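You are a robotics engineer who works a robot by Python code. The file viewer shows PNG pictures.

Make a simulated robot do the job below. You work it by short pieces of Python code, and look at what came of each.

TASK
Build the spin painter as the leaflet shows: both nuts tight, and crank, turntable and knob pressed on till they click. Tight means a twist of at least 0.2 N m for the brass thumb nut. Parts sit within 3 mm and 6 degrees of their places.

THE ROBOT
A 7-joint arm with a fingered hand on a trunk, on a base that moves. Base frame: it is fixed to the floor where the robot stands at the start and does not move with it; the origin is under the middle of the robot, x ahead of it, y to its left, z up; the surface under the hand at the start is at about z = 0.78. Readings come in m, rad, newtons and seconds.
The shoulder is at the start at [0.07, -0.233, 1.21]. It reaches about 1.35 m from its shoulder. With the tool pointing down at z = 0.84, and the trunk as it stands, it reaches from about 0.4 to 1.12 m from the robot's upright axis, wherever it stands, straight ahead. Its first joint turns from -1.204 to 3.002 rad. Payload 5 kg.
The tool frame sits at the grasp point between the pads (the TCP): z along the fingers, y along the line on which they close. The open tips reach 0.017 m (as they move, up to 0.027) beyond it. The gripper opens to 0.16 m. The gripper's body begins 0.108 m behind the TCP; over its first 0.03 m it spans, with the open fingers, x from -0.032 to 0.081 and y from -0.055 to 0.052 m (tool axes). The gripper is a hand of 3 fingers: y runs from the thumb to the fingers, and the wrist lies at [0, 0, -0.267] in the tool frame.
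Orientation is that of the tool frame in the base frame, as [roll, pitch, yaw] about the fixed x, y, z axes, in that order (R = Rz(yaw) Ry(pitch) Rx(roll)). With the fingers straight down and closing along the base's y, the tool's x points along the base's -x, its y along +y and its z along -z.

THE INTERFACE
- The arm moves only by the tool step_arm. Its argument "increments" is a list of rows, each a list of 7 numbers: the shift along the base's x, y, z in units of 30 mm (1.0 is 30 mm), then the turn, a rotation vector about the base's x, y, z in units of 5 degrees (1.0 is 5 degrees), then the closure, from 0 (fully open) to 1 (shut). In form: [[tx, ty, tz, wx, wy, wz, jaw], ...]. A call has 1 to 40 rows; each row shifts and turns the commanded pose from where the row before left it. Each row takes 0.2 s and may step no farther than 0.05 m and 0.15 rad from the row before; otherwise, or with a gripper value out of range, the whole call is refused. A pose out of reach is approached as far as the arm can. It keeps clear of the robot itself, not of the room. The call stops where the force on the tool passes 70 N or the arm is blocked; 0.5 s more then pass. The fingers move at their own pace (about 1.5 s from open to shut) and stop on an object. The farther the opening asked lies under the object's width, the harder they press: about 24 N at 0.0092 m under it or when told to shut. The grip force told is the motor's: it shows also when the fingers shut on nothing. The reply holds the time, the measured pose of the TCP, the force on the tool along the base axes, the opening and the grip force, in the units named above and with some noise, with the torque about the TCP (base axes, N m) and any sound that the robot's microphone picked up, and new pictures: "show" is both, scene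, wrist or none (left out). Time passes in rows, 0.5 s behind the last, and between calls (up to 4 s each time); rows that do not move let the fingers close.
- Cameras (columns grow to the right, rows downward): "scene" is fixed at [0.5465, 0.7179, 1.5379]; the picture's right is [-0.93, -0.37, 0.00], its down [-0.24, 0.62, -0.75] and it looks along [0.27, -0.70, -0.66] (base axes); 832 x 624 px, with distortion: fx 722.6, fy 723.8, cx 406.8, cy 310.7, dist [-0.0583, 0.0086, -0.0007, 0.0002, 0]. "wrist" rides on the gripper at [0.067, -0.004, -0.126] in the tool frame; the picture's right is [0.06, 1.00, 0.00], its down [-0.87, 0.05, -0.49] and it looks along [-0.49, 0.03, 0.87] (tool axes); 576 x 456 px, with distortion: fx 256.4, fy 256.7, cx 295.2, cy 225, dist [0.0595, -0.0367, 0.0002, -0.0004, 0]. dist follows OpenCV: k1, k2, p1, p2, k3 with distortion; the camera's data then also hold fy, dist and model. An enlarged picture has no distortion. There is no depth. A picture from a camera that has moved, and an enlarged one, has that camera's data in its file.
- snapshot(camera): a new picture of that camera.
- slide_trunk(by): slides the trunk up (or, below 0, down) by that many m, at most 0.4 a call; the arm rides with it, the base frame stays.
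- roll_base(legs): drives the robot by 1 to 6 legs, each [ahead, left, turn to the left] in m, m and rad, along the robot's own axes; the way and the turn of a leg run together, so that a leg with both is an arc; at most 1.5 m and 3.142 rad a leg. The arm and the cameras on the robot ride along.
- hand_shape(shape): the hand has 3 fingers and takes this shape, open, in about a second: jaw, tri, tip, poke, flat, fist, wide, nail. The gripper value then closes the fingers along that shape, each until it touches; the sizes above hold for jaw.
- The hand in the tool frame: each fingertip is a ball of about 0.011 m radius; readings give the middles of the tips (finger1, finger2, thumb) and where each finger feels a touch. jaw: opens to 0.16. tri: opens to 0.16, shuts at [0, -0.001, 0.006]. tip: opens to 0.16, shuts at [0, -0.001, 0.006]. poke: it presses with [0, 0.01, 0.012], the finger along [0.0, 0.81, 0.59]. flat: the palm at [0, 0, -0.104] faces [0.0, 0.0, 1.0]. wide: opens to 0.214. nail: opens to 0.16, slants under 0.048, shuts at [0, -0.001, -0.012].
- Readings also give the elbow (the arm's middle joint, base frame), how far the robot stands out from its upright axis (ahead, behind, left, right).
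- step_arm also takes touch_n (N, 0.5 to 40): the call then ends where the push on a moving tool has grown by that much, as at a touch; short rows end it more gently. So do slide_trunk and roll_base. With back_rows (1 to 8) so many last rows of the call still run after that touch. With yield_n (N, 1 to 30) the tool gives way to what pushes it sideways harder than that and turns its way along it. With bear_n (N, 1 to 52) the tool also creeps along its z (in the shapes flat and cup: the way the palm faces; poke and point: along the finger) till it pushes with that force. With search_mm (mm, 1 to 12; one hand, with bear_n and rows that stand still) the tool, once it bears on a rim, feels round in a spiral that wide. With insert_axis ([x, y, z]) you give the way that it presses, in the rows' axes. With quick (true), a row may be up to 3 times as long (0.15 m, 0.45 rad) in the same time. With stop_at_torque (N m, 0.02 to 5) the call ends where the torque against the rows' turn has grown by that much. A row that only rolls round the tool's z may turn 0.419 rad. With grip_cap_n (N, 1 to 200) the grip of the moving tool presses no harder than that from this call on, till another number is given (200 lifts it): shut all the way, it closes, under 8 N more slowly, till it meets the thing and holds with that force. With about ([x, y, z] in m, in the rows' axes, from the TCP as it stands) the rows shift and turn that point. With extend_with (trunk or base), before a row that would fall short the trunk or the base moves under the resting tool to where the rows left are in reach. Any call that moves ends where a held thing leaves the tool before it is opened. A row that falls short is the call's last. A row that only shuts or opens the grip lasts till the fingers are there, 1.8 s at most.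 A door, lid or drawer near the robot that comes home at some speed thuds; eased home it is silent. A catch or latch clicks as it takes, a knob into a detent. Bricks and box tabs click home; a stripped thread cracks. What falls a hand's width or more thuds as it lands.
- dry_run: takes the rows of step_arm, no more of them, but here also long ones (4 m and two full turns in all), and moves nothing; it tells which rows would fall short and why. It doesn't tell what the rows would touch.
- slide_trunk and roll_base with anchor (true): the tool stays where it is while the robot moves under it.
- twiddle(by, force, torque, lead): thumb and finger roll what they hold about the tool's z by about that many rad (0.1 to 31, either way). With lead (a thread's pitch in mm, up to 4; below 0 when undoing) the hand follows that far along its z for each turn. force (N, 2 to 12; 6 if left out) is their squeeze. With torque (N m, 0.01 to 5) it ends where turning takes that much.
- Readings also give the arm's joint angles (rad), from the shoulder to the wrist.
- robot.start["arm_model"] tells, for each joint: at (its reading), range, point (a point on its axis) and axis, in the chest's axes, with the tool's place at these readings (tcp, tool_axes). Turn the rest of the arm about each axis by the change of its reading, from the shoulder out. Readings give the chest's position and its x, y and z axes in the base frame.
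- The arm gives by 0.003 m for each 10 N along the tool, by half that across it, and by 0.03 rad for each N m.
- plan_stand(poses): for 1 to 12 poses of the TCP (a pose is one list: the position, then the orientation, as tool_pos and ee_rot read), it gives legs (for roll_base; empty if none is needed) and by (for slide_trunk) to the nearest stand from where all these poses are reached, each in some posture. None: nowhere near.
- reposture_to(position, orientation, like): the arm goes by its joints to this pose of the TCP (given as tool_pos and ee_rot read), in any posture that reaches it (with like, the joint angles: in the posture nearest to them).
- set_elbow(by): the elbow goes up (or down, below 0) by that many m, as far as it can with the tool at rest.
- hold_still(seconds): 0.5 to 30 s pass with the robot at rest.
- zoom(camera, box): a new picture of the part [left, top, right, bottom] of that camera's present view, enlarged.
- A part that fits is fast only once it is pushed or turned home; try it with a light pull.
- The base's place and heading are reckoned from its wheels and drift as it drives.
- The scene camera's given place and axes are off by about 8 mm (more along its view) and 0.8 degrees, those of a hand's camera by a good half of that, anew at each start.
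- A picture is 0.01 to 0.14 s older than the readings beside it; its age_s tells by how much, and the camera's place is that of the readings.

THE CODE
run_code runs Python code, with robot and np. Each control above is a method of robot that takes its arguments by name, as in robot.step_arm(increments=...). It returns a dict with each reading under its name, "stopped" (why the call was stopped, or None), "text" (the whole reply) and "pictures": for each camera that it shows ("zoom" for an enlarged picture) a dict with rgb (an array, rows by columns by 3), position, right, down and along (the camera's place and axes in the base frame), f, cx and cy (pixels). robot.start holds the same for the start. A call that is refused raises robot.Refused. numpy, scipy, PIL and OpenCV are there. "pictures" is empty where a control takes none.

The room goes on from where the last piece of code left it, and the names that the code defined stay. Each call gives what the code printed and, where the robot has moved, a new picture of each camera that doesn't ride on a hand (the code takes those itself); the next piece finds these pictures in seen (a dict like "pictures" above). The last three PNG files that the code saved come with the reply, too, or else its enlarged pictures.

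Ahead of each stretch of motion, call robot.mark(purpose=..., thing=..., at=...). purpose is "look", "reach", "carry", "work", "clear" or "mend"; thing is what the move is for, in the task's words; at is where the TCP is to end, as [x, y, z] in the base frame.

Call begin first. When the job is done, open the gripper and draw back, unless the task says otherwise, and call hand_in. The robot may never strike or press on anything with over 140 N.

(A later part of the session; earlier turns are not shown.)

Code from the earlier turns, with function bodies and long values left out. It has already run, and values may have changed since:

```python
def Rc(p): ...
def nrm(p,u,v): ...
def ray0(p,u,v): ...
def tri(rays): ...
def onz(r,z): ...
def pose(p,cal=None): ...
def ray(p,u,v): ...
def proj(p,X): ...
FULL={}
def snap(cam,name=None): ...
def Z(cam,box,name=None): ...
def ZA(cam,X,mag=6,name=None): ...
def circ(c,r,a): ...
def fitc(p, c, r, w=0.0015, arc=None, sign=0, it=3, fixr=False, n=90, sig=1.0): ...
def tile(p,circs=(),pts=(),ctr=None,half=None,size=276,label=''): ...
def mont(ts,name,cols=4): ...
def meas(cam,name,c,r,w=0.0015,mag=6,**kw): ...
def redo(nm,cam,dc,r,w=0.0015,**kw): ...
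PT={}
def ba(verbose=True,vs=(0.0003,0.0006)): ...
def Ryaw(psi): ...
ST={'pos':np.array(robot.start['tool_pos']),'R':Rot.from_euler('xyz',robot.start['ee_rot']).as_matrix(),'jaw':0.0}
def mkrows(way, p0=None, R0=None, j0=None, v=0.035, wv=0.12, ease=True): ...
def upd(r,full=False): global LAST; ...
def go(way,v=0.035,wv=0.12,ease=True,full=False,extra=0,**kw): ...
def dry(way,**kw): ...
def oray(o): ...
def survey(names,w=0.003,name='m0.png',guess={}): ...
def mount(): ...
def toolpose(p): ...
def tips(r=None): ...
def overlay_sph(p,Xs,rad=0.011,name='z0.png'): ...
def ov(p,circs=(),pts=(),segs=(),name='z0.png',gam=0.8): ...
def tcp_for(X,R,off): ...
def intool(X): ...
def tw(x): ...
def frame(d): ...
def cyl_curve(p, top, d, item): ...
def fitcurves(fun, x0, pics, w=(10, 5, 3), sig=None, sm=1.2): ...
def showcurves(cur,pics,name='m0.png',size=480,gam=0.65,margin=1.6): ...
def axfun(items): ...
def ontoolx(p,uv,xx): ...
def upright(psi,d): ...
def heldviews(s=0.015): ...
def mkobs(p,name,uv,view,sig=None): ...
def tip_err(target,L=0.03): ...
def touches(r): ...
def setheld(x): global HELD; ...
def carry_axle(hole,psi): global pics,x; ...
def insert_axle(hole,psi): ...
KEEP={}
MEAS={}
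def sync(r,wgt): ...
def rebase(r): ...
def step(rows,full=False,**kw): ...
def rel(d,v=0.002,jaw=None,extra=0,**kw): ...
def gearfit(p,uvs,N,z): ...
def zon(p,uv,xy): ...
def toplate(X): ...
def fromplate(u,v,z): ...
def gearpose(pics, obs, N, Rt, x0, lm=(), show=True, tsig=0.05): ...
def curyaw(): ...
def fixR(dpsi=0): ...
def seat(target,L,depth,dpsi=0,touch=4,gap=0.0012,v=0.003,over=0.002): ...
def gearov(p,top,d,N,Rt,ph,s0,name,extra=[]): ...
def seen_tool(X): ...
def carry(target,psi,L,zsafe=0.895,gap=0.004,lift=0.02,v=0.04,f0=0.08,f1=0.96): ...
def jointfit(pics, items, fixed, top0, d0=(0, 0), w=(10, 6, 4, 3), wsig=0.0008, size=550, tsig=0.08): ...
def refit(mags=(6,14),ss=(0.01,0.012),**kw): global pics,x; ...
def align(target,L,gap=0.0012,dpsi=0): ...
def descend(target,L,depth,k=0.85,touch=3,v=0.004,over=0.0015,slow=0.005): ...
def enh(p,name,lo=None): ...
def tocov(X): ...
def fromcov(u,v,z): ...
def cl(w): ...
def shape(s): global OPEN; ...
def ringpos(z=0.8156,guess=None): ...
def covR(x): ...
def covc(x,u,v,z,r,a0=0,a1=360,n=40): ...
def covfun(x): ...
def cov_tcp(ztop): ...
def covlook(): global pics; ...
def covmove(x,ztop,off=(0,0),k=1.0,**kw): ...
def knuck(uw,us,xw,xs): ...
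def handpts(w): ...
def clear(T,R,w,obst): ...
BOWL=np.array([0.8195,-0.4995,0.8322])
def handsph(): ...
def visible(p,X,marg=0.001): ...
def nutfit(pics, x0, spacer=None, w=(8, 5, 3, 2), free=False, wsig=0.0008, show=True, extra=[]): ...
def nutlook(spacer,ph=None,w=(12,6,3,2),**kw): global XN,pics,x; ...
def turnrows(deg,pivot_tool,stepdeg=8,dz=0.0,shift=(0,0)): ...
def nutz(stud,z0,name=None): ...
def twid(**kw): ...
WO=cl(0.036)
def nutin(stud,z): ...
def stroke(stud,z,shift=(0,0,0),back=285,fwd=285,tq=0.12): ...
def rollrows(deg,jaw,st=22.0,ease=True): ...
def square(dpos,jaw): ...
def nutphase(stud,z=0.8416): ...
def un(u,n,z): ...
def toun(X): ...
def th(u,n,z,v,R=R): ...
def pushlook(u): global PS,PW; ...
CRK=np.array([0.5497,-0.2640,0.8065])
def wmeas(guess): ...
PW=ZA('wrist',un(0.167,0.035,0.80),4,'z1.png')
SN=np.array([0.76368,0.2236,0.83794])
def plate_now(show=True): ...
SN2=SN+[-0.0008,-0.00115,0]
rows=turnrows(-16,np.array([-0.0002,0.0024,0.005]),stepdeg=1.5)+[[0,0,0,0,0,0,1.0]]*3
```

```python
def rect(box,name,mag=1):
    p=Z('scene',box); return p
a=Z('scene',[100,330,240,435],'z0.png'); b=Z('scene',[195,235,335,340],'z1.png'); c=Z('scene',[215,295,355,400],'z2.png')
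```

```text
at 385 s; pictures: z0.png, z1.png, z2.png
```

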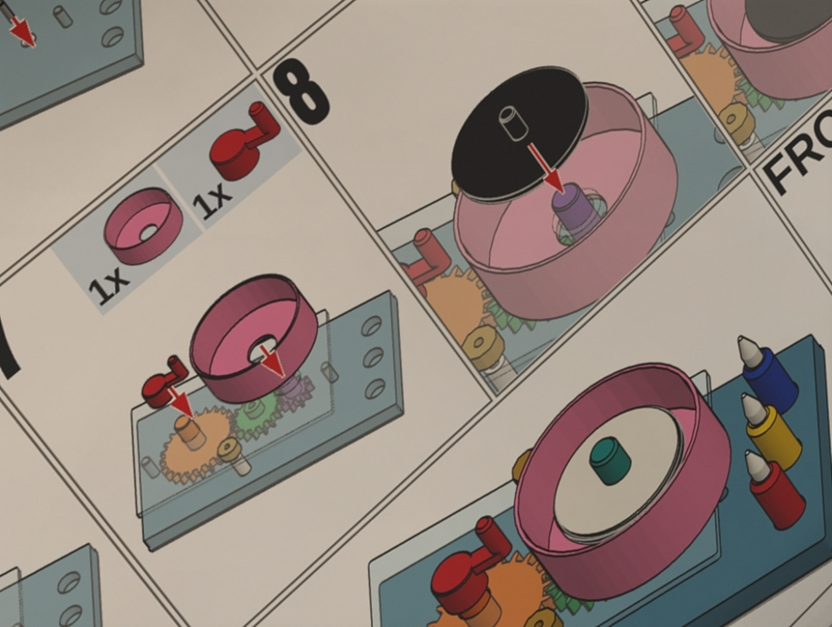

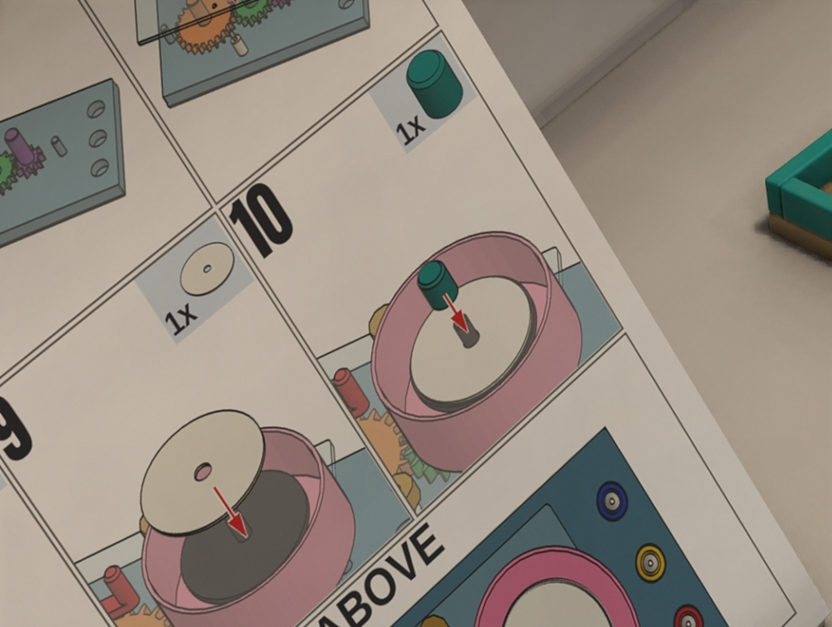

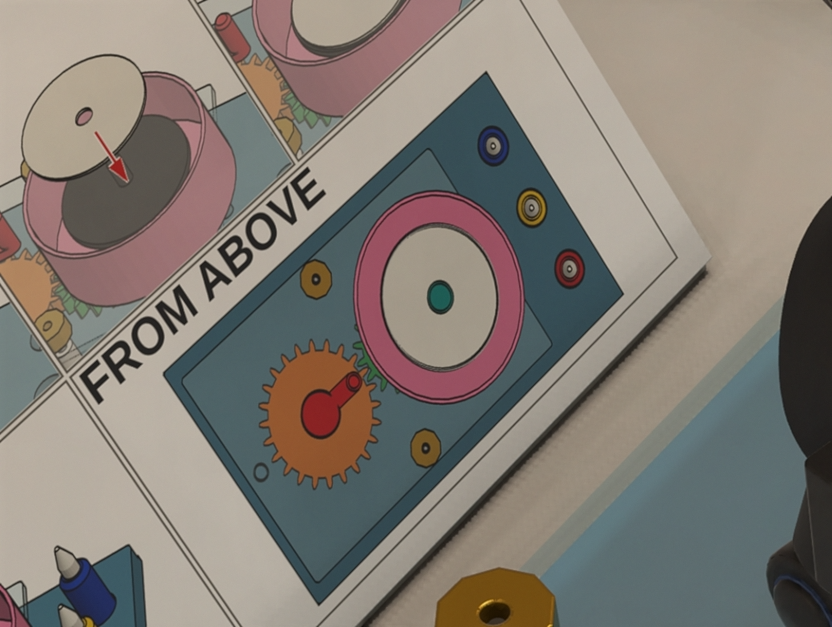

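```python
pb=ZA('scene',BOWL-[0,0,0.02],6.5)
c1,r1,e1,_=fitc(pb,BOWL,0.075,0.002,arc=[(-150,-20)]); print('outer far',c1,r1,e1)
c2,r2,e2,_=fitc(pb,BOWL,0.072,0.0015); print('inner',c2,r2,e2)
c3,r3,e3,_=fitc(pb,np.r_[BOWL[:2],0.7905],0.020,0.003,arc=[(-140,-10)]); print('hole',c3,r3,e3)
ov(pb,[(BOWL,0.075),(c2,r2),(c3,r3),(np.r_[BOWL[:2],0.7875],0.075)],name='z0.png')
ov(KEEP['bowl_w'],[(BOWL,0.075),(c2,r2),(c3,r3),(np.r_[BOWL[:2],0.7875],0.075)],name='z1.png')
ZA('scene',[0.75,-0.42,0.80],2.6,'z2.png')
print(toun(BOWL))
```

```text
outer far [ 0.819645   -0.49971692  0.8322    ] 0.07495759328423705 0.0002229469433280562
inner [ 0.81948136 -0.49936142  0.8322    ] 0.07182385766161391 0.0001467048497817633
hole [ 0.81971562 -0.50055019  0.7905    ] 0.01986865815224743 5.0866430728924855e-05
[0.41432612 0.34829707]
at 385 s; pictures: z0.png, z1.png, z2.png
```

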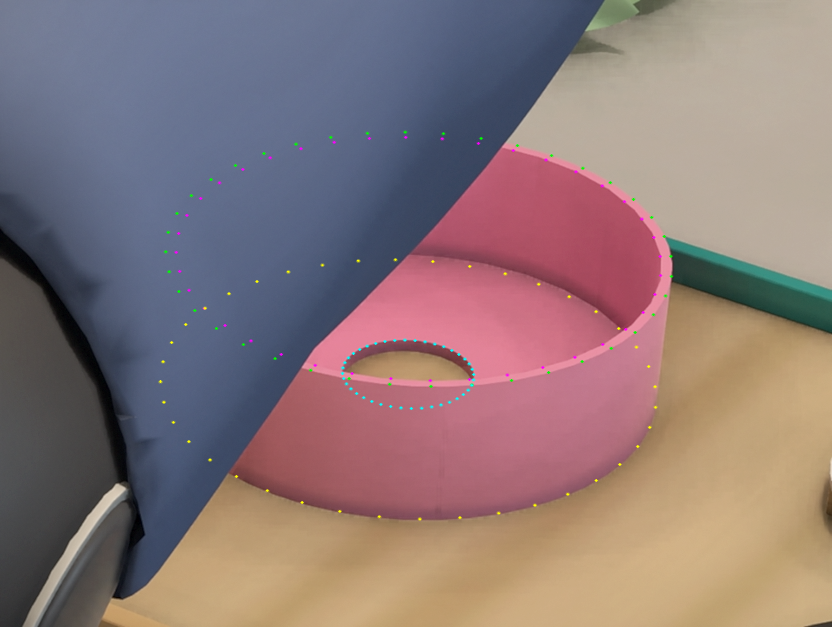

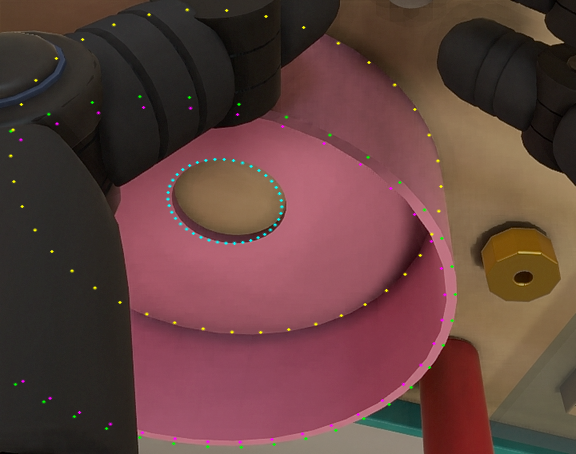

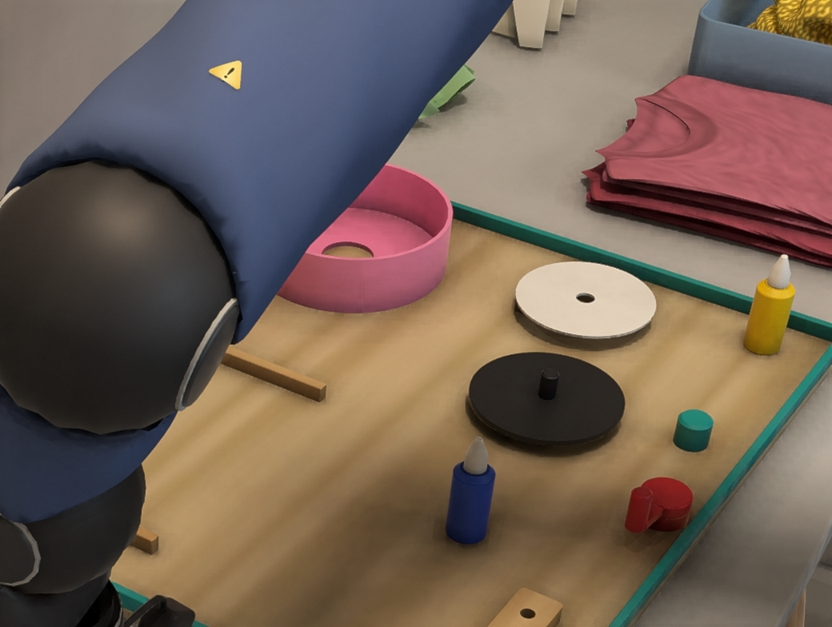

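```python
pw=FULL['wrist']; tp,tR=toolpose(pw)
def intoolplane(p,uv,x):
    tp,tR=toolpose(p); o,d=ray(p,*uv); o=tR.T@(o-tp); d=tR.T@d; return o+d*(x-o[0])/d[0]
for nm,uv,x in (('th distal',(116,203),0.0125),('th mid',(97,252),0.017),('f1 distal',(505,197),0.0153+0.011),('f1 mid',(545,243),0.0153+0.0125)): print(nm,intoolplane(pw,uv,x).round(4))
print('zoom th distal',intoolplane(PW,(222,335),0.0125).round(4))
pz=ZA('wrist',np.r_[SN2[:2],0.835],4); print('now: th distal',intoolplane(pz,(38,220),0.0125).round(4),'f1 distal',intoolplane(pz,(570,122),0.0263).round(4),LAST['fingertips'])
Rb=Ryaw(92); GB=tcp_for(np.r_[BOWL[:2],0.8245],Rb,[0,0.0,0])
dry([(ST['pos']+[0,0,0.05],None),(GB+[0,0,0.07],Rb),(GB,Rb),(GB+[0,0,0.09],Rb),(np.r_[PT['h_pur'][:2],0.91],Rb),(np.r_[PT['h_pur'][:2],0.864],Rb)])
```

```text
th distal [ 0.0125 -0.0867 -0.0168]
th mid [ 0.017  -0.0656 -0.0603]
f1 distal [ 0.0263  0.0895 -0.0167]
f1 mid [ 0.0278  0.0708 -0.059 ]
zoom th distal [ 0.0125 -0.087  -0.019 ]
now: th distal [ 0.0125 -0.0292 -0.0168] f1 distal [ 0.0263  0.0331 -0.0106] [[0.0147, 0.0125, 0.0055], [-0.015, 0.0141, 0.0062], [-0.0001, -0.0171, 0.0034]]
every row is in reach
fingertips at the last pose, as now bent (base frame): [[0.809, 0.118, 0.859], [0.807, 0.148, 0.858], [0.838, 0.134, 0.86]]
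at 385 s; pictures: scene, 768_zoom.png
```

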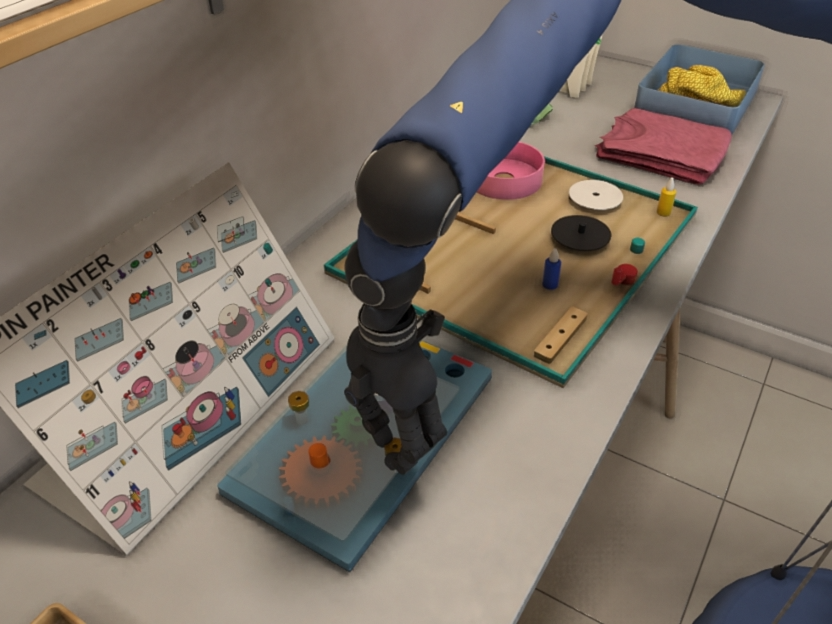

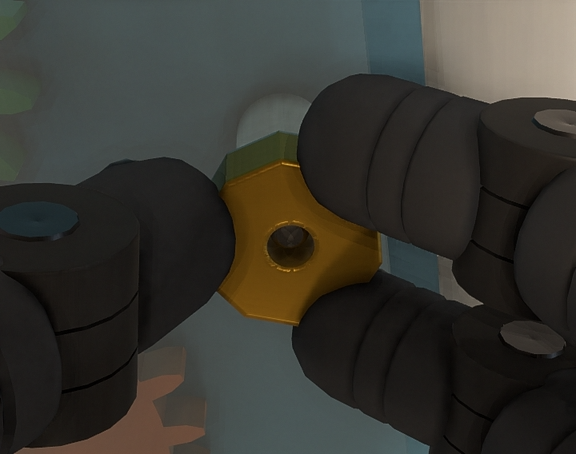

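```python
p0=ST['pos'].copy()
robot.mark(purpose='clear',thing='second brass thumb nut',at=[float(v) for v in p0+[0,0,0.04]])
step([[0,0,0.0005/0.03,0,0,0,WO],[0,0,0,0,0,0,WO]])
p0=ST['pos'].copy()
GB=tcp_for(np.r_[BOWL[:2],0.8297],Rb,[0,0.002,0])
robot.mark(purpose='reach',thing='pink bowl',at=[float(v) for v in GB])
r=go([(p0+[0,0,0.016],None,WO,0.012),(p0+[0.002,-0.02,0.05],Ryaw(69),WO,0.025),(np.r_[(p0+0.5*(GB-p0))[:2],0.905],Ryaw(82),0.0),(np.r_[(p0+0.95*(GB-p0))[:2],0.895],Rb,0.0),(GB+[0,0,0.038],Rb,0.0,0.022),(GB+[0,0,0.025],Rb,0.0,0.012)],v=0.045,extra=1)
pw=ZA('wrist',BOWL-[0,0,0.02],1.6)
c2,r2,e2,_=fitc(pw,BOWL,0.072,0.002); c3,r3,e3,_=fitc(pw,np.r_[BOWL[:2],0.7914],0.020,0.003); print(c2,r2,e2,seen_tool(c2).round(4)); print(c3,r3,e3,seen_tool(c3).round(4)); print(r['fingertips'])
ov(pw,[(c2,r2),(c3,r3)],name='z1.png')
PN=plate_now()
```

```text
t 386.7 pos [0.765  0.2209 0.8473] yaw/tilt [66.36 -0.19 -0.06] F [0.6, 0.4, 0.3] T [0.0, -0.03, 0.02] w 0.037 g 0.0 stop None
   | joints allow a turn about the tool's z of: [2.793, -3.665]
   err mm [ 0.3 -0.5  1.1] mrad [-1.3 -0.8 -6. ] est [0.7651 0.2212 0.8466]
t 392.1 pos [ 0.8219 -0.5003  0.8531] yaw/tilt [91.77 -0.19 -0.16] F [-0.4, 0.5, -0.9] T [-0.02, -0.02, 0.0] w 0.1588 g 0.0 stop None
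   | joints allow a turn about the tool's z of: [4.014, -2.094]
   err mm [ 0.4 -1.  -1.1] mrad [-3.1 -3.7 -5.8] est [ 0.8217 -0.5     0.8538]
[ 0.81885741 -0.50002909  0.8322    ] 0.07138443499458896 0.00011782594703403648 [-0.0005  0.0031  0.0209]
[ 0.81887221 -0.50006697  0.7914    ] 0.0197982742359876 6.330816015889112e-05 [-0.0006  0.0033  0.0617]
[[0.0147, 0.0902, 0.0067], [-0.0149, 0.0902, 0.0059], [0.0002, -0.0923, 0.0049]]
wr [0.7459 0.0391 0.7992] d mm [-0.3 -1.2] 0.0139 0.03
wy [0.7998 0.0285 0.7992] d mm [-0.3 -1. ] 0.0139 0.02
wb [0.8538 0.018  0.7992] d mm [-0.2 -0.7] 0.0139 0.02
nutF [0.9081 0.1934 0.8412] d mm [-0.7 -1. ] 0.0034 0.03
org [0.8458 0.2628 0.846 ] d mm [-1.3 -0.2] 0.0109 0.06
at 392 s; pictures: scene, z1.png, m0.png
```

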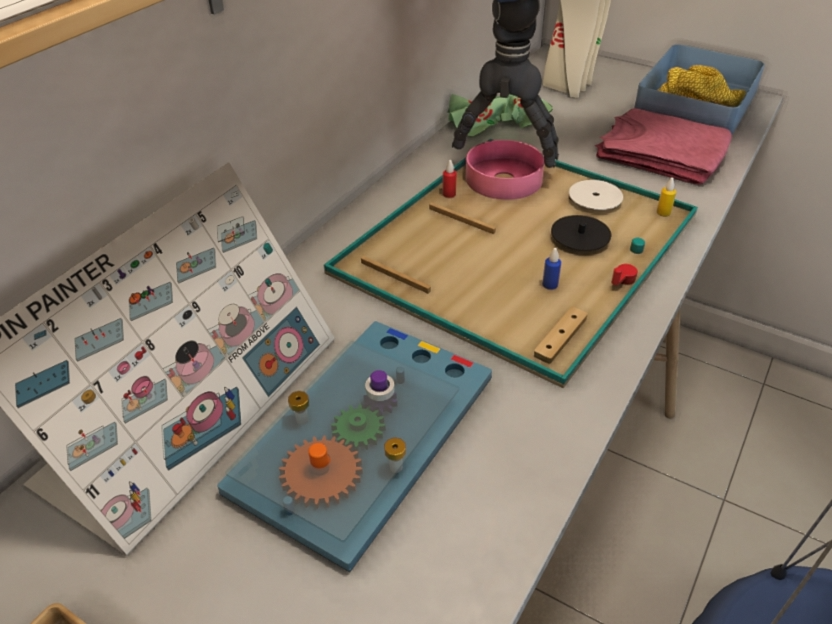

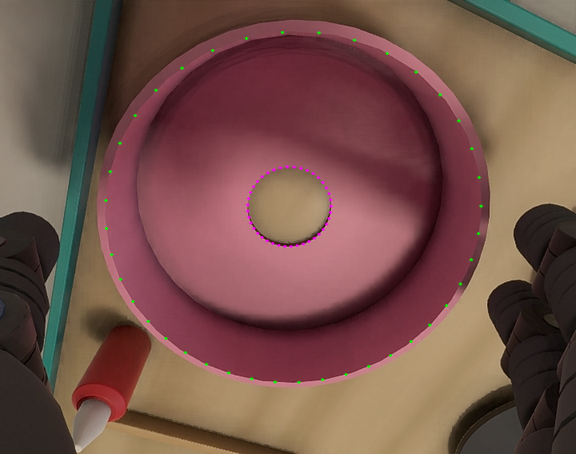

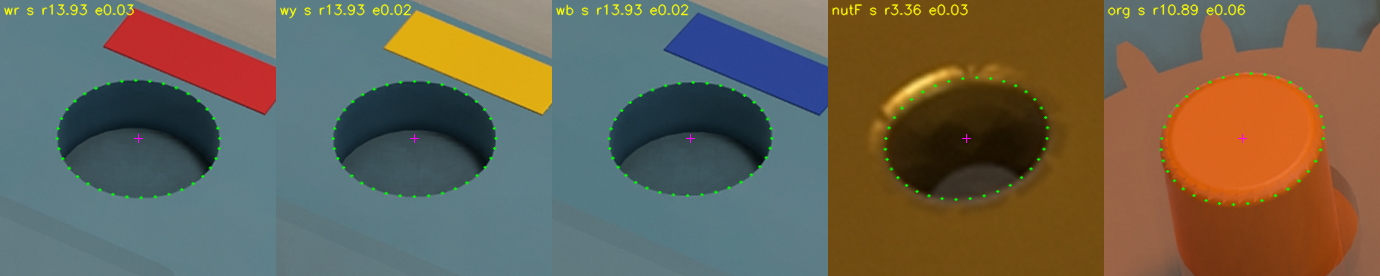

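```python
th_=0.0046
def shiftp(X):
    X=np.array(X,float); q=X[:2]-PT['wr'][:2]; X[:2]=X[:2]+np.array([-0.00028,-0.0012])+th_*np.array([-q[1],q[0]]); return X
P2={k:shiftp(PT[k]) for k in('h_pur','h_org','studF','studN','wr','wy','wb')}
for k in P2: print(k,P2[k].round(4))
print('nuts',nutz(P2['studF'],0.8415),nutz(P2['studN'],0.8415))
pc=ZA('scene',np.r_[P2['h_pur'][:2],0.84],12); KEEP['collar_s']=pc
cb,rb,eb,_=fitc(pc,np.r_[P2['h_pur'][:2],0.827],0.019,0.002,arc=[(30,190)]); print('collar base',cb.round(4),rb,eb)
cb,rb,eb,_=fitc(pc,cb,0.019,0.001,arc=[(30,190)],fixr=True); print('collar base',cb.round(4),rb,eb)
ct,rt,et,_=fitc(pc,np.r_[P2['h_pur'][:2],0.8378],0.019,0.0015,arc=[(-30,230)]); print('collar top',ct.round(4),rt,et,zon(pc,proj(pc,ct),cb))
cp,rp,ep,_=fitc(pc,np.r_[P2['h_pur'][:2],0.8537],0.0095,0.0015); print('purple top',cp.round(4),rp,ep)
ov(pc,[(cb,rb),(ct,rt),(cp,rp)],name='z0.png')
po=ZA('scene',np.r_[P2['h_org'][:2],0.84],12); KEEP['org_s']=po
co,ro,eo,_=fitc(po,np.r_[P2['h_org'][:2],0.8472],0.0095,0.001); print('orange top',co.round(4),ro,eo)
ov(po,[(co,ro),(np.r_[co[:2],0.827],0.0105)],name='z1.png')
```

```text
h_pur [0.8203 0.1326 0.8002]
h_org [0.8458 0.2622 0.8002]
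studF [0.9079 0.1939 0.8379]
studN [0.7625 0.2224 0.8379]
wr [0.7459 0.0391 0.7992]
wy [0.7999 0.0285 0.7992]
wb [0.8538 0.0179 0.7992]
nuts (np.float64(0.842), np.float64(0.0001)) (np.float64(0.8423), np.float64(0.0001))
collar base [0.8198 0.1323 0.827 ] 0.018932570276076744 1.8898213222482904e-05
collar base [0.8198 0.1322 0.827 ] 0.019 3.454779662335865e-05
collar top [0.8199 0.1321 0.8378] 0.018964896821306098 3.135389332019345e-05 (np.float64(0.8379), np.float64(0.0))
purple top [0.8203 0.1326 0.8537] 0.010854410337936299 8.244638189463822e-05
orange top [0.8459 0.2624 0.8472] 0.009682221486786017 0.00016470019845790055
at 392 s; pictures: z0.png, z1.png
```

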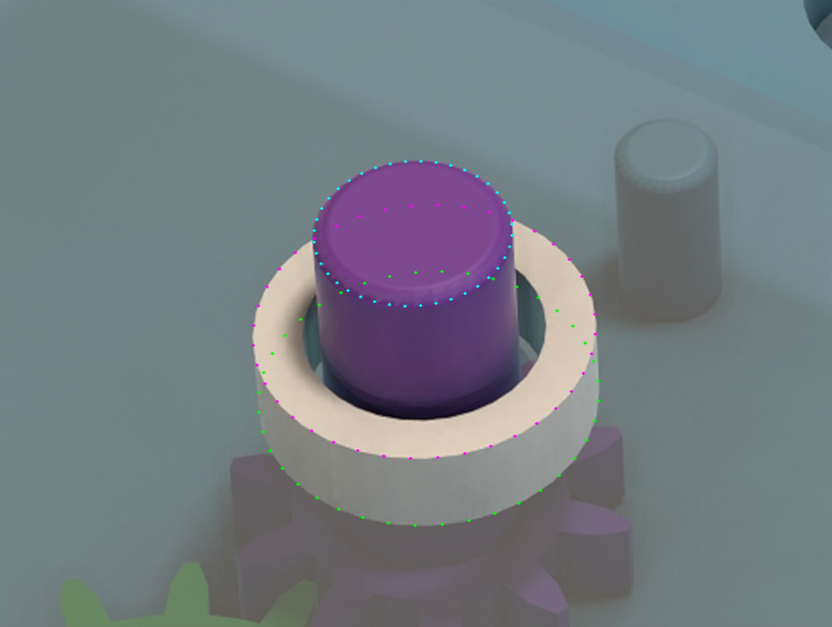

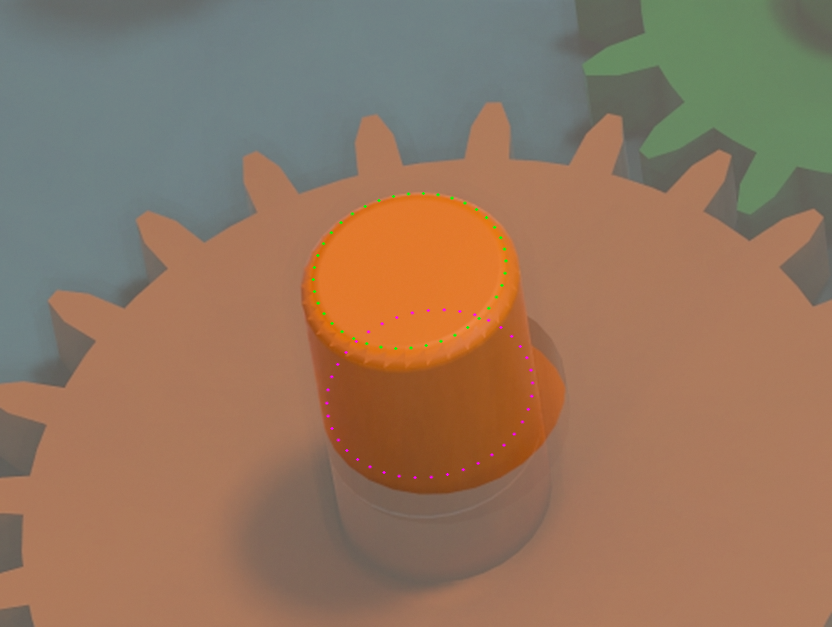

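```python
COL=np.array([0.81985,0.13215,0.8379])
d=ST['R']@np.array([-0.0005,0.0018,0]); p0=ST['pos']+[d[0],d[1],0]
r=go([(p0-[0,0,0.005],Rb,None,0.005),(np.r_[p0[:2],0.8297],None,None,0.005)],ease=False,touch_n=2.5); print(touches(r))
if not r['stopped']:
    r=step([[0,0,0,0,0,0,1.0]],grip_cap_n=13); print(r['fingertips'],touches(r))
pw=ZA('wrist',BOWL-[0,0,0.02],1.3)
c2,r2,e2,_=fitc(pw,BOWL,0.0715,0.002); c3,r3,e3,_=fitc(pw,np.r_[BOWL[:2],0.7914],0.020,0.003); print(c2,r2,e2,seen_tool(c2).round(4)); print(c3,r3,e3,seen_tool(c3).round(4))
ov(pw,[(c2,r2),(c3,r3)],name='z1.png'); ZA('scene',BOWL,5,'z2.png')
```

```text
t 393.5 pos [ 0.8199 -0.4982  0.8301] yaw/tilt [91.79 -0.2  -0.2 ] F [0.2, 0.9, 0.6] T [-0.01, -0.03, 0.01] w 0.1588 g 0.0 stop None
   | joints allow a turn about the tool's z of: [4.014, -2.094]
   err mm [ 0.4  0.1 -0.2] mrad [-5.6 -6.  -8.1] est [ 0.8199 -0.4993  0.8298]
[None, None, None]
t 394.9 pos [ 0.8201 -0.4989  0.8313] yaw/tilt [91.73 -0.24 -0.24] F [0.4, 0.5, 0.9] T [-0.02, -0.09, 0.02] w 0.1434 g 13.5 stop None
   | mean force: [0.28, 0.01, 0.23]
   | touch: [[0.013, 0.0727, 0.0046], [-0.014, 0.0731, 0.005], [-0.0008, -0.0742, -0.0003]]
   | joints allow a turn about the tool's z of: [4.014, -2.094]
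   err mm [ 0.4 -0.   0.9] mrad [-6.4 -6.7 -9. ] est [ 0.8199 -0.4991  0.8302]
[[0.0153, 0.0811, 0.0064], [-0.0146, 0.0813, 0.0071], [-0.0003, -0.0829, 0.0057]] [[0.013, 0.0727, 0.0046], [-0.014, 0.0731, 0.005], [-0.0008, -0.0742, -0.0003]]
[ 0.81963399 -0.49797979  0.8322    ] 0.0722503778777732 0.00011913604808966999 [-0.001   0.0004 -0.0009]
[ 0.81968753 -0.4982293   0.7914    ] 0.01995714011616763 6.701927966490731e-05 [-0.0009  0.0006  0.0399]
at 395 s; pictures: scene, z1.png, z2.png
```

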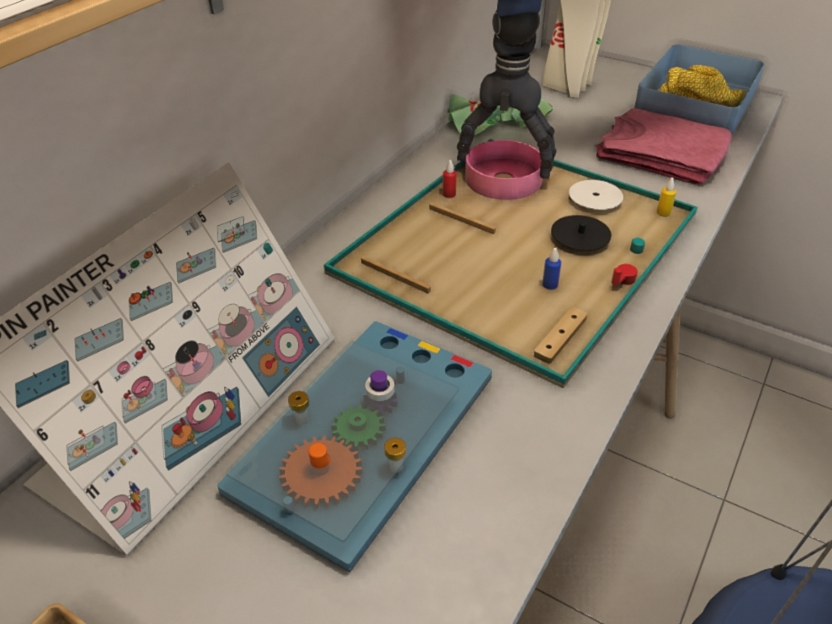

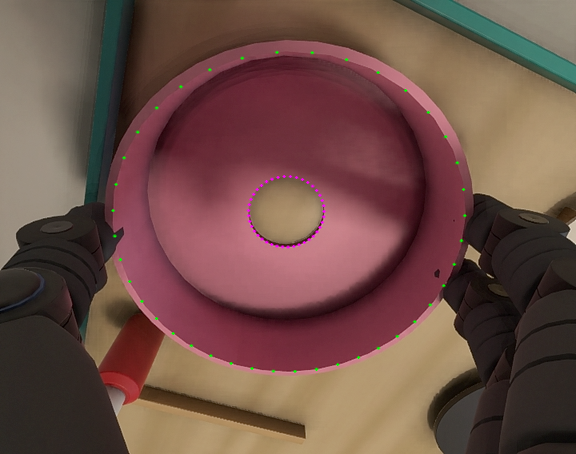

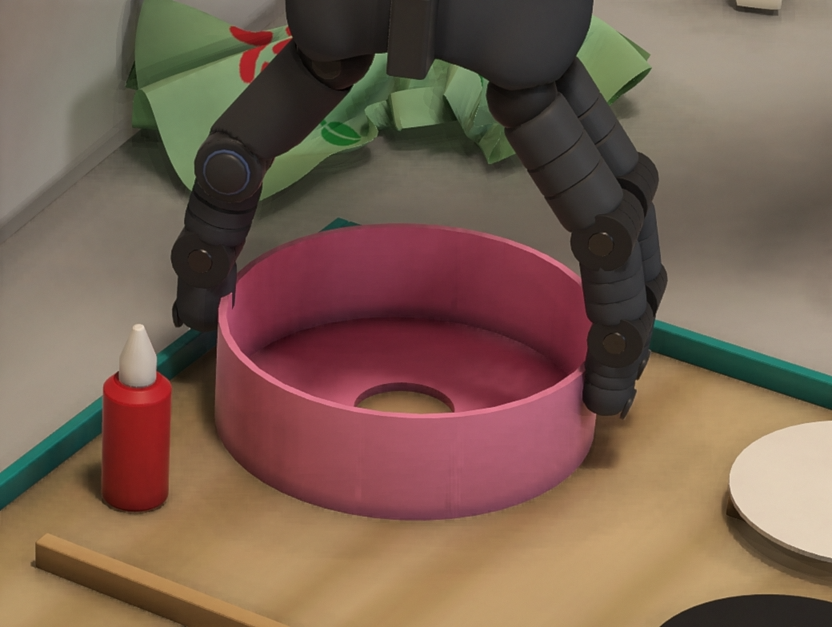

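```python
HELD={'top':np.array([-0.0009,0.0006,0.0394]),'d':MEAS['R'].T@np.array([0,0,-1.])}
R=upright(96,HELD['d']); T=tcp_for(COL+[0,0,0.004],R,HELD['top']+0.004*HELD['d']); p0=ST['pos'].copy()
robot.mark(purpose='carry',thing='pink bowl',at=[float(v) for v in T-[0,0,0.015]])
r=go([(p0+[0,0,0.012],None,None,0.008),(p0+[-0.002,0.002,0.05],None,None,0.02),(p0+[-0.006,0.04,0.088],None,None,0.03),(np.r_[(p0+0.93*(T-p0))[:2],0.92],R),(T+[0,-0.003,0.026],R,None,0.022),(T+[0,0,0.014],R,None,0.012),(T,R,None,0.008)],v=0.04,extra=1)
print(touches(r))
ZA('wrist',COL,4,'z1.png'); ZA('scene',COL+[0,0,0.02],4.5,'z2.png')
```

```text
t 400.9 pos [0.8202 0.1327 0.8855] yaw/tilt [96.26 -0.4  -0.29] F [0.2, 0.0, -0.6] T [-0.02, -0.02, 0.0] w 0.1433 g 13.0 stop None
   | touch: [[0.0132, 0.0735, 0.0049], [-0.0144, 0.0732, 0.0051], [-0.0007, -0.0732, -0.0003]]
   | joints allow a turn about the tool's z of: [3.316, -2.967]
   err mm [0.  0.8 0.3] mrad [-5.  -7.3 -2. ] est [0.8202 0.1322 0.8855]
[[0.0132, 0.0735, 0.0049], [-0.0144, 0.0732, 0.0051], [-0.0007, -0.0732, -0.0003]]
at 401 s; pictures: scene, z1.png, z2.png
```

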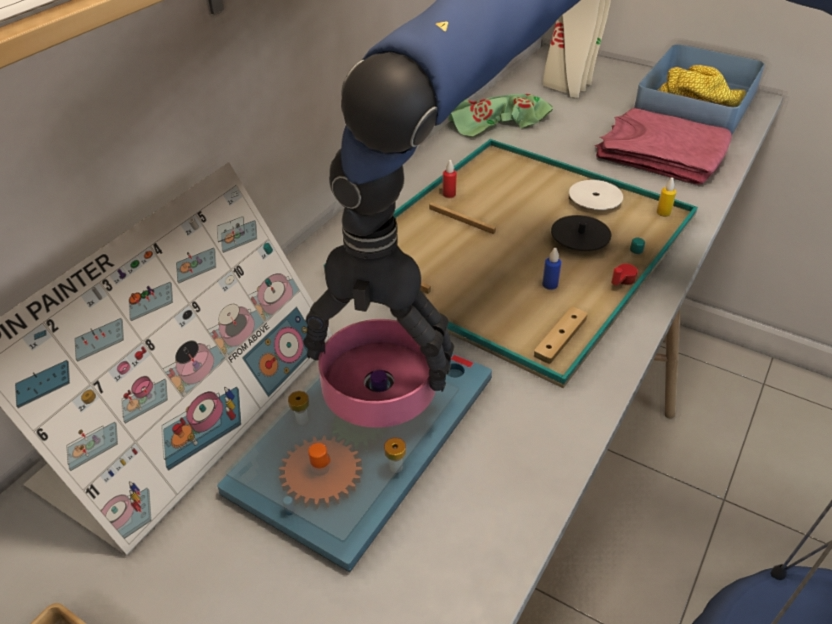

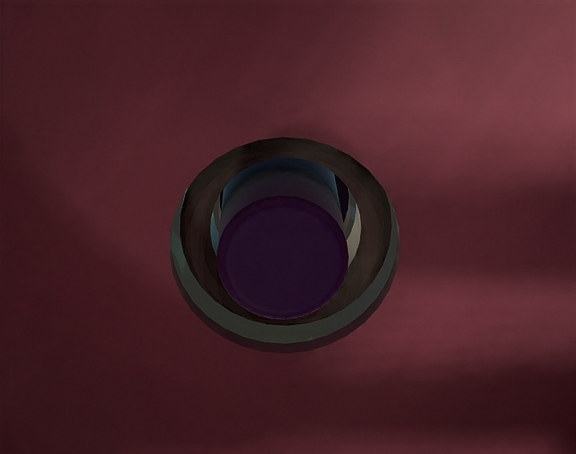

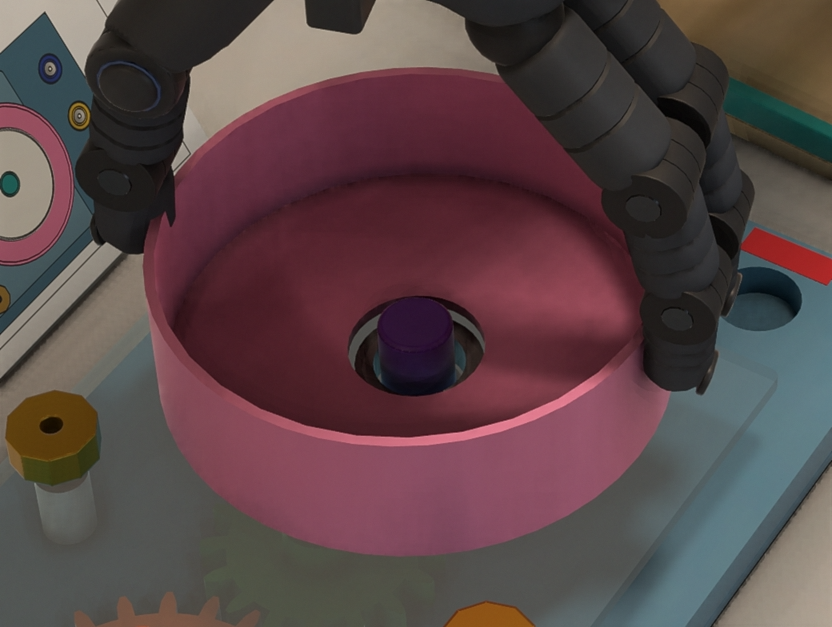

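```python
DN=np.array([0,0,-1.])
def bowlfit(x0):
    pics=[ZA('wrist',COL+[0,0,0.005],5),ZA('scene',COL+[0,0,0.006],14),ZA('scene',COL+[0,0,0.025],5)]
    def f(x):
        d=np.array([x[3],x[4],-1.]); d/=np.linalg.norm(d); wo=x[5:8]; top=x[:3]-0.0408*d
        return [(0,cyl_curve(pics[0],x[:3]-wo,d,('rim',0,0.0199,0,360))),(1,cyl_curve(pics[1],x[:3],d,('rim',0,0.0199,-60,230))),
                (0,cyl_curve(pics[0],COL-wo,DN,('rim',0,0.01895,-20,50))),(0,cyl_curve(pics[0],COL-wo,DN,('rim',0,0.01895,130,200))),(0,cyl_curve(pics[0],COL-wo,DN,('rim',0,0.0135,-140,-40))),
                (2,cyl_curve(pics[2],top,d,('rim',0,0.075,-140,-85))),(2,cyl_curve(pics[2],top,d,('rim',0,0.0718,50,160))),(2,cyl_curve(pics[2],x[:3],d,('rim',0.004,0.075,50,150)))]
    x,sd,e=fitcurves(f,x0,pics,w=(15,8,5,3),sig=np.array([.01,.01,.01,.1,.1,.0004,.0004,.0004]))
    print(x.round(4),(sd*1e3).round(2),e); showcurves(f(x),pics,size=450,margin=1.15); return x
xb=bowlfit([*tw(HELD['top']),0,0,0,0,0]); xb=bowlfit(xb)
setheld(xb); print(tip_err(COL,0.004).round(4))
```

```text
[ 0.8201  0.133   0.8457 -0.003   0.0064 -0.     -0.0006 -0.0003] [0.03 0.03 0.05 1.21 0.81 0.03 0.06 0.14] 0.044339980936210936
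[ 0.8201  0.133   0.8457 -0.0031  0.0065 -0.     -0.0006 -0.0003] [0.03 0.03 0.05 1.16 0.78 0.03 0.06 0.13] 0.04333445047913718
held [-0.001   0.0002  0.0399] [-0.012  0.008  1.   ]
[0.0003 0.0009 0.0038]
at 401 s; pictures: m0.png
```

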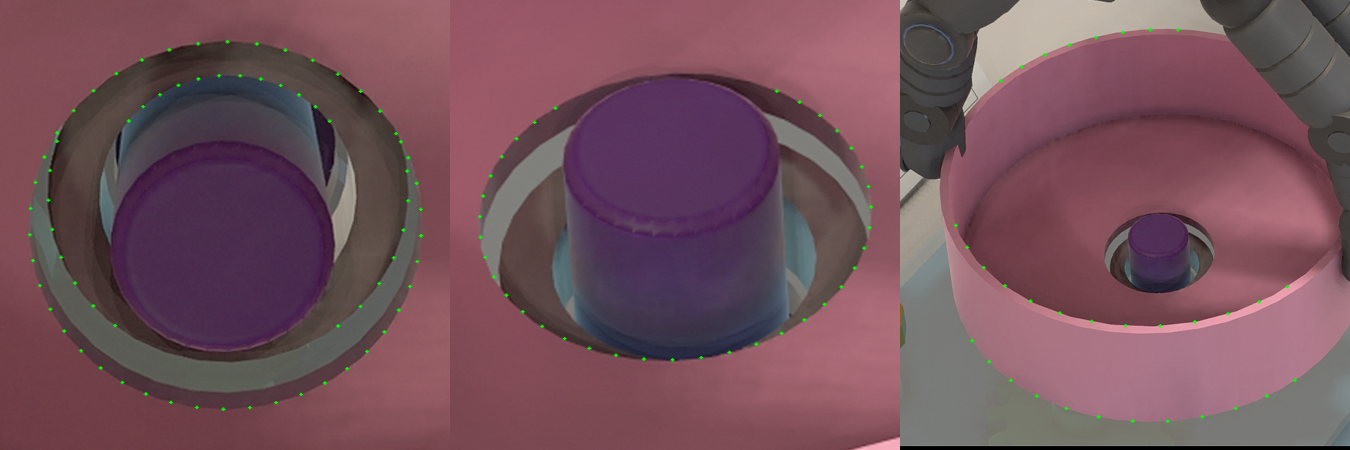

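```python
r=descend(COL,0.004,0.0109,k=0.9,touch=3,v=0.003,slow=0.002,over=0.0015)
xb=bowlfit([*tw(HELD['top']),0,0,0,0,0]) if tip_err(COL,0.004)[2]>-0.006 else None
p=ZA('scene',COL+[0,0,0.005],5); ov(p,[(np.r_[COL[:2],0.827],0.075),(np.r_[COL[:2],0.8717],0.075),(np.r_[COL[:2],0.831],0.0199)],name='z1.png'); ZA('wrist',COL,4,'z2.png')
```

```text
t 403.2 pos [0.8196 0.1306 0.8704] yaw/tilt [96.1  -0.22 -0.25] F [0.0, -0.2, -0.8] T [-0.03, -0.01, -0.03] w 0.1433 g 13.2 stop stopped in row 8: the force on the tool changed by as much as was asked; the commanded pose now lies on the row's line, as far along as the tool got
   | touch: [[0.0134, 0.0735, 0.0047], [-0.0133, 0.0732, 0.0051], [-0.0008, -0.0738, 0.0009]]
   | joints allow a turn about the tool's z of: [3.316, -2.967]
   | stopped in row 8: the force on the tool changed by as much as was asked; the commanded pose now lies on the row's line, as far along as the tool got
tip [-0.0004 -0.0005 -0.0112]
at 403 s; pictures: scene, z1.png, z2.png
```

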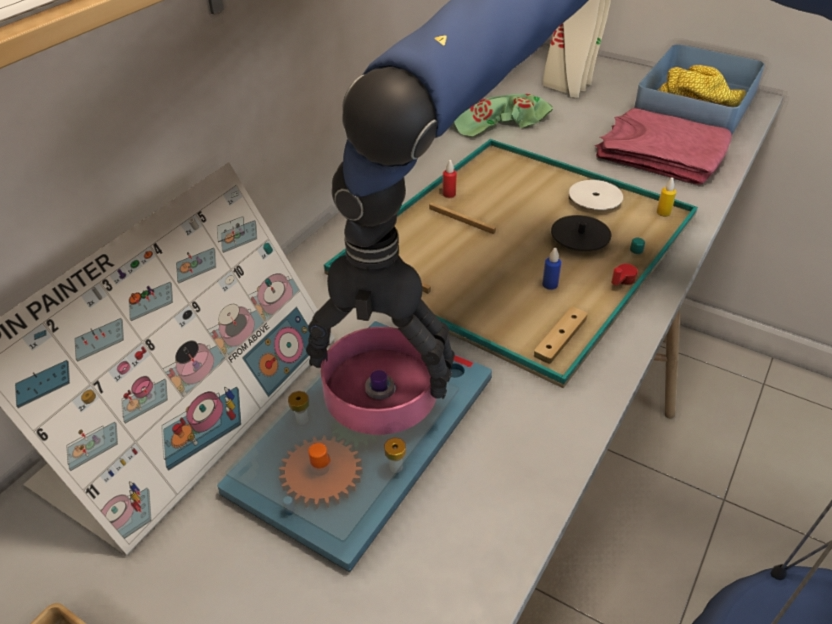

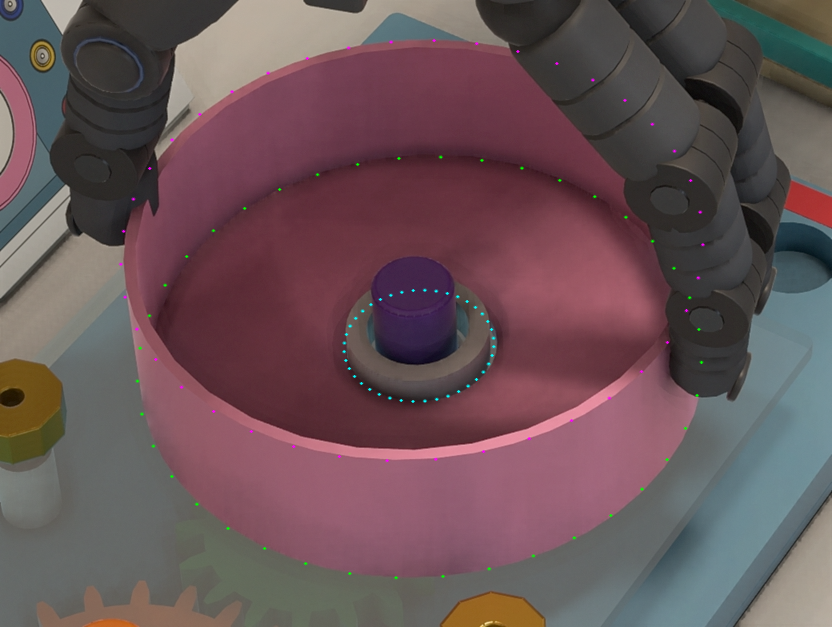

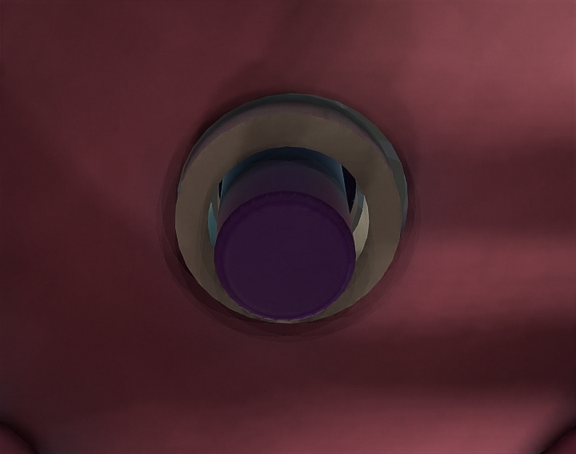

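```python
pcs=ZA('scene',CRK+[0.005,0.012,0.0],14); KEEP['crank_s']=pcs
ov(pcs,name='z0.png',gam=0.7)
ov(KEEP['crank_w'],name='z1.png',gam=0.7); ov(KEEP['crank_w2'],name='z2.png',gam=0.7)
for k in ('crank_w','crank_w2','crank_w3'): print(k,np.round(KEEP[k]['position'],3))
```

```text
crank_w [ 0.617 -0.24   0.959]
crank_w2 [ 0.617 -0.24   0.959]
crank_w3 [ 0.59  -0.286  0.931]
at 403 s; pictures: z0.png, z1.png, z2.png
```

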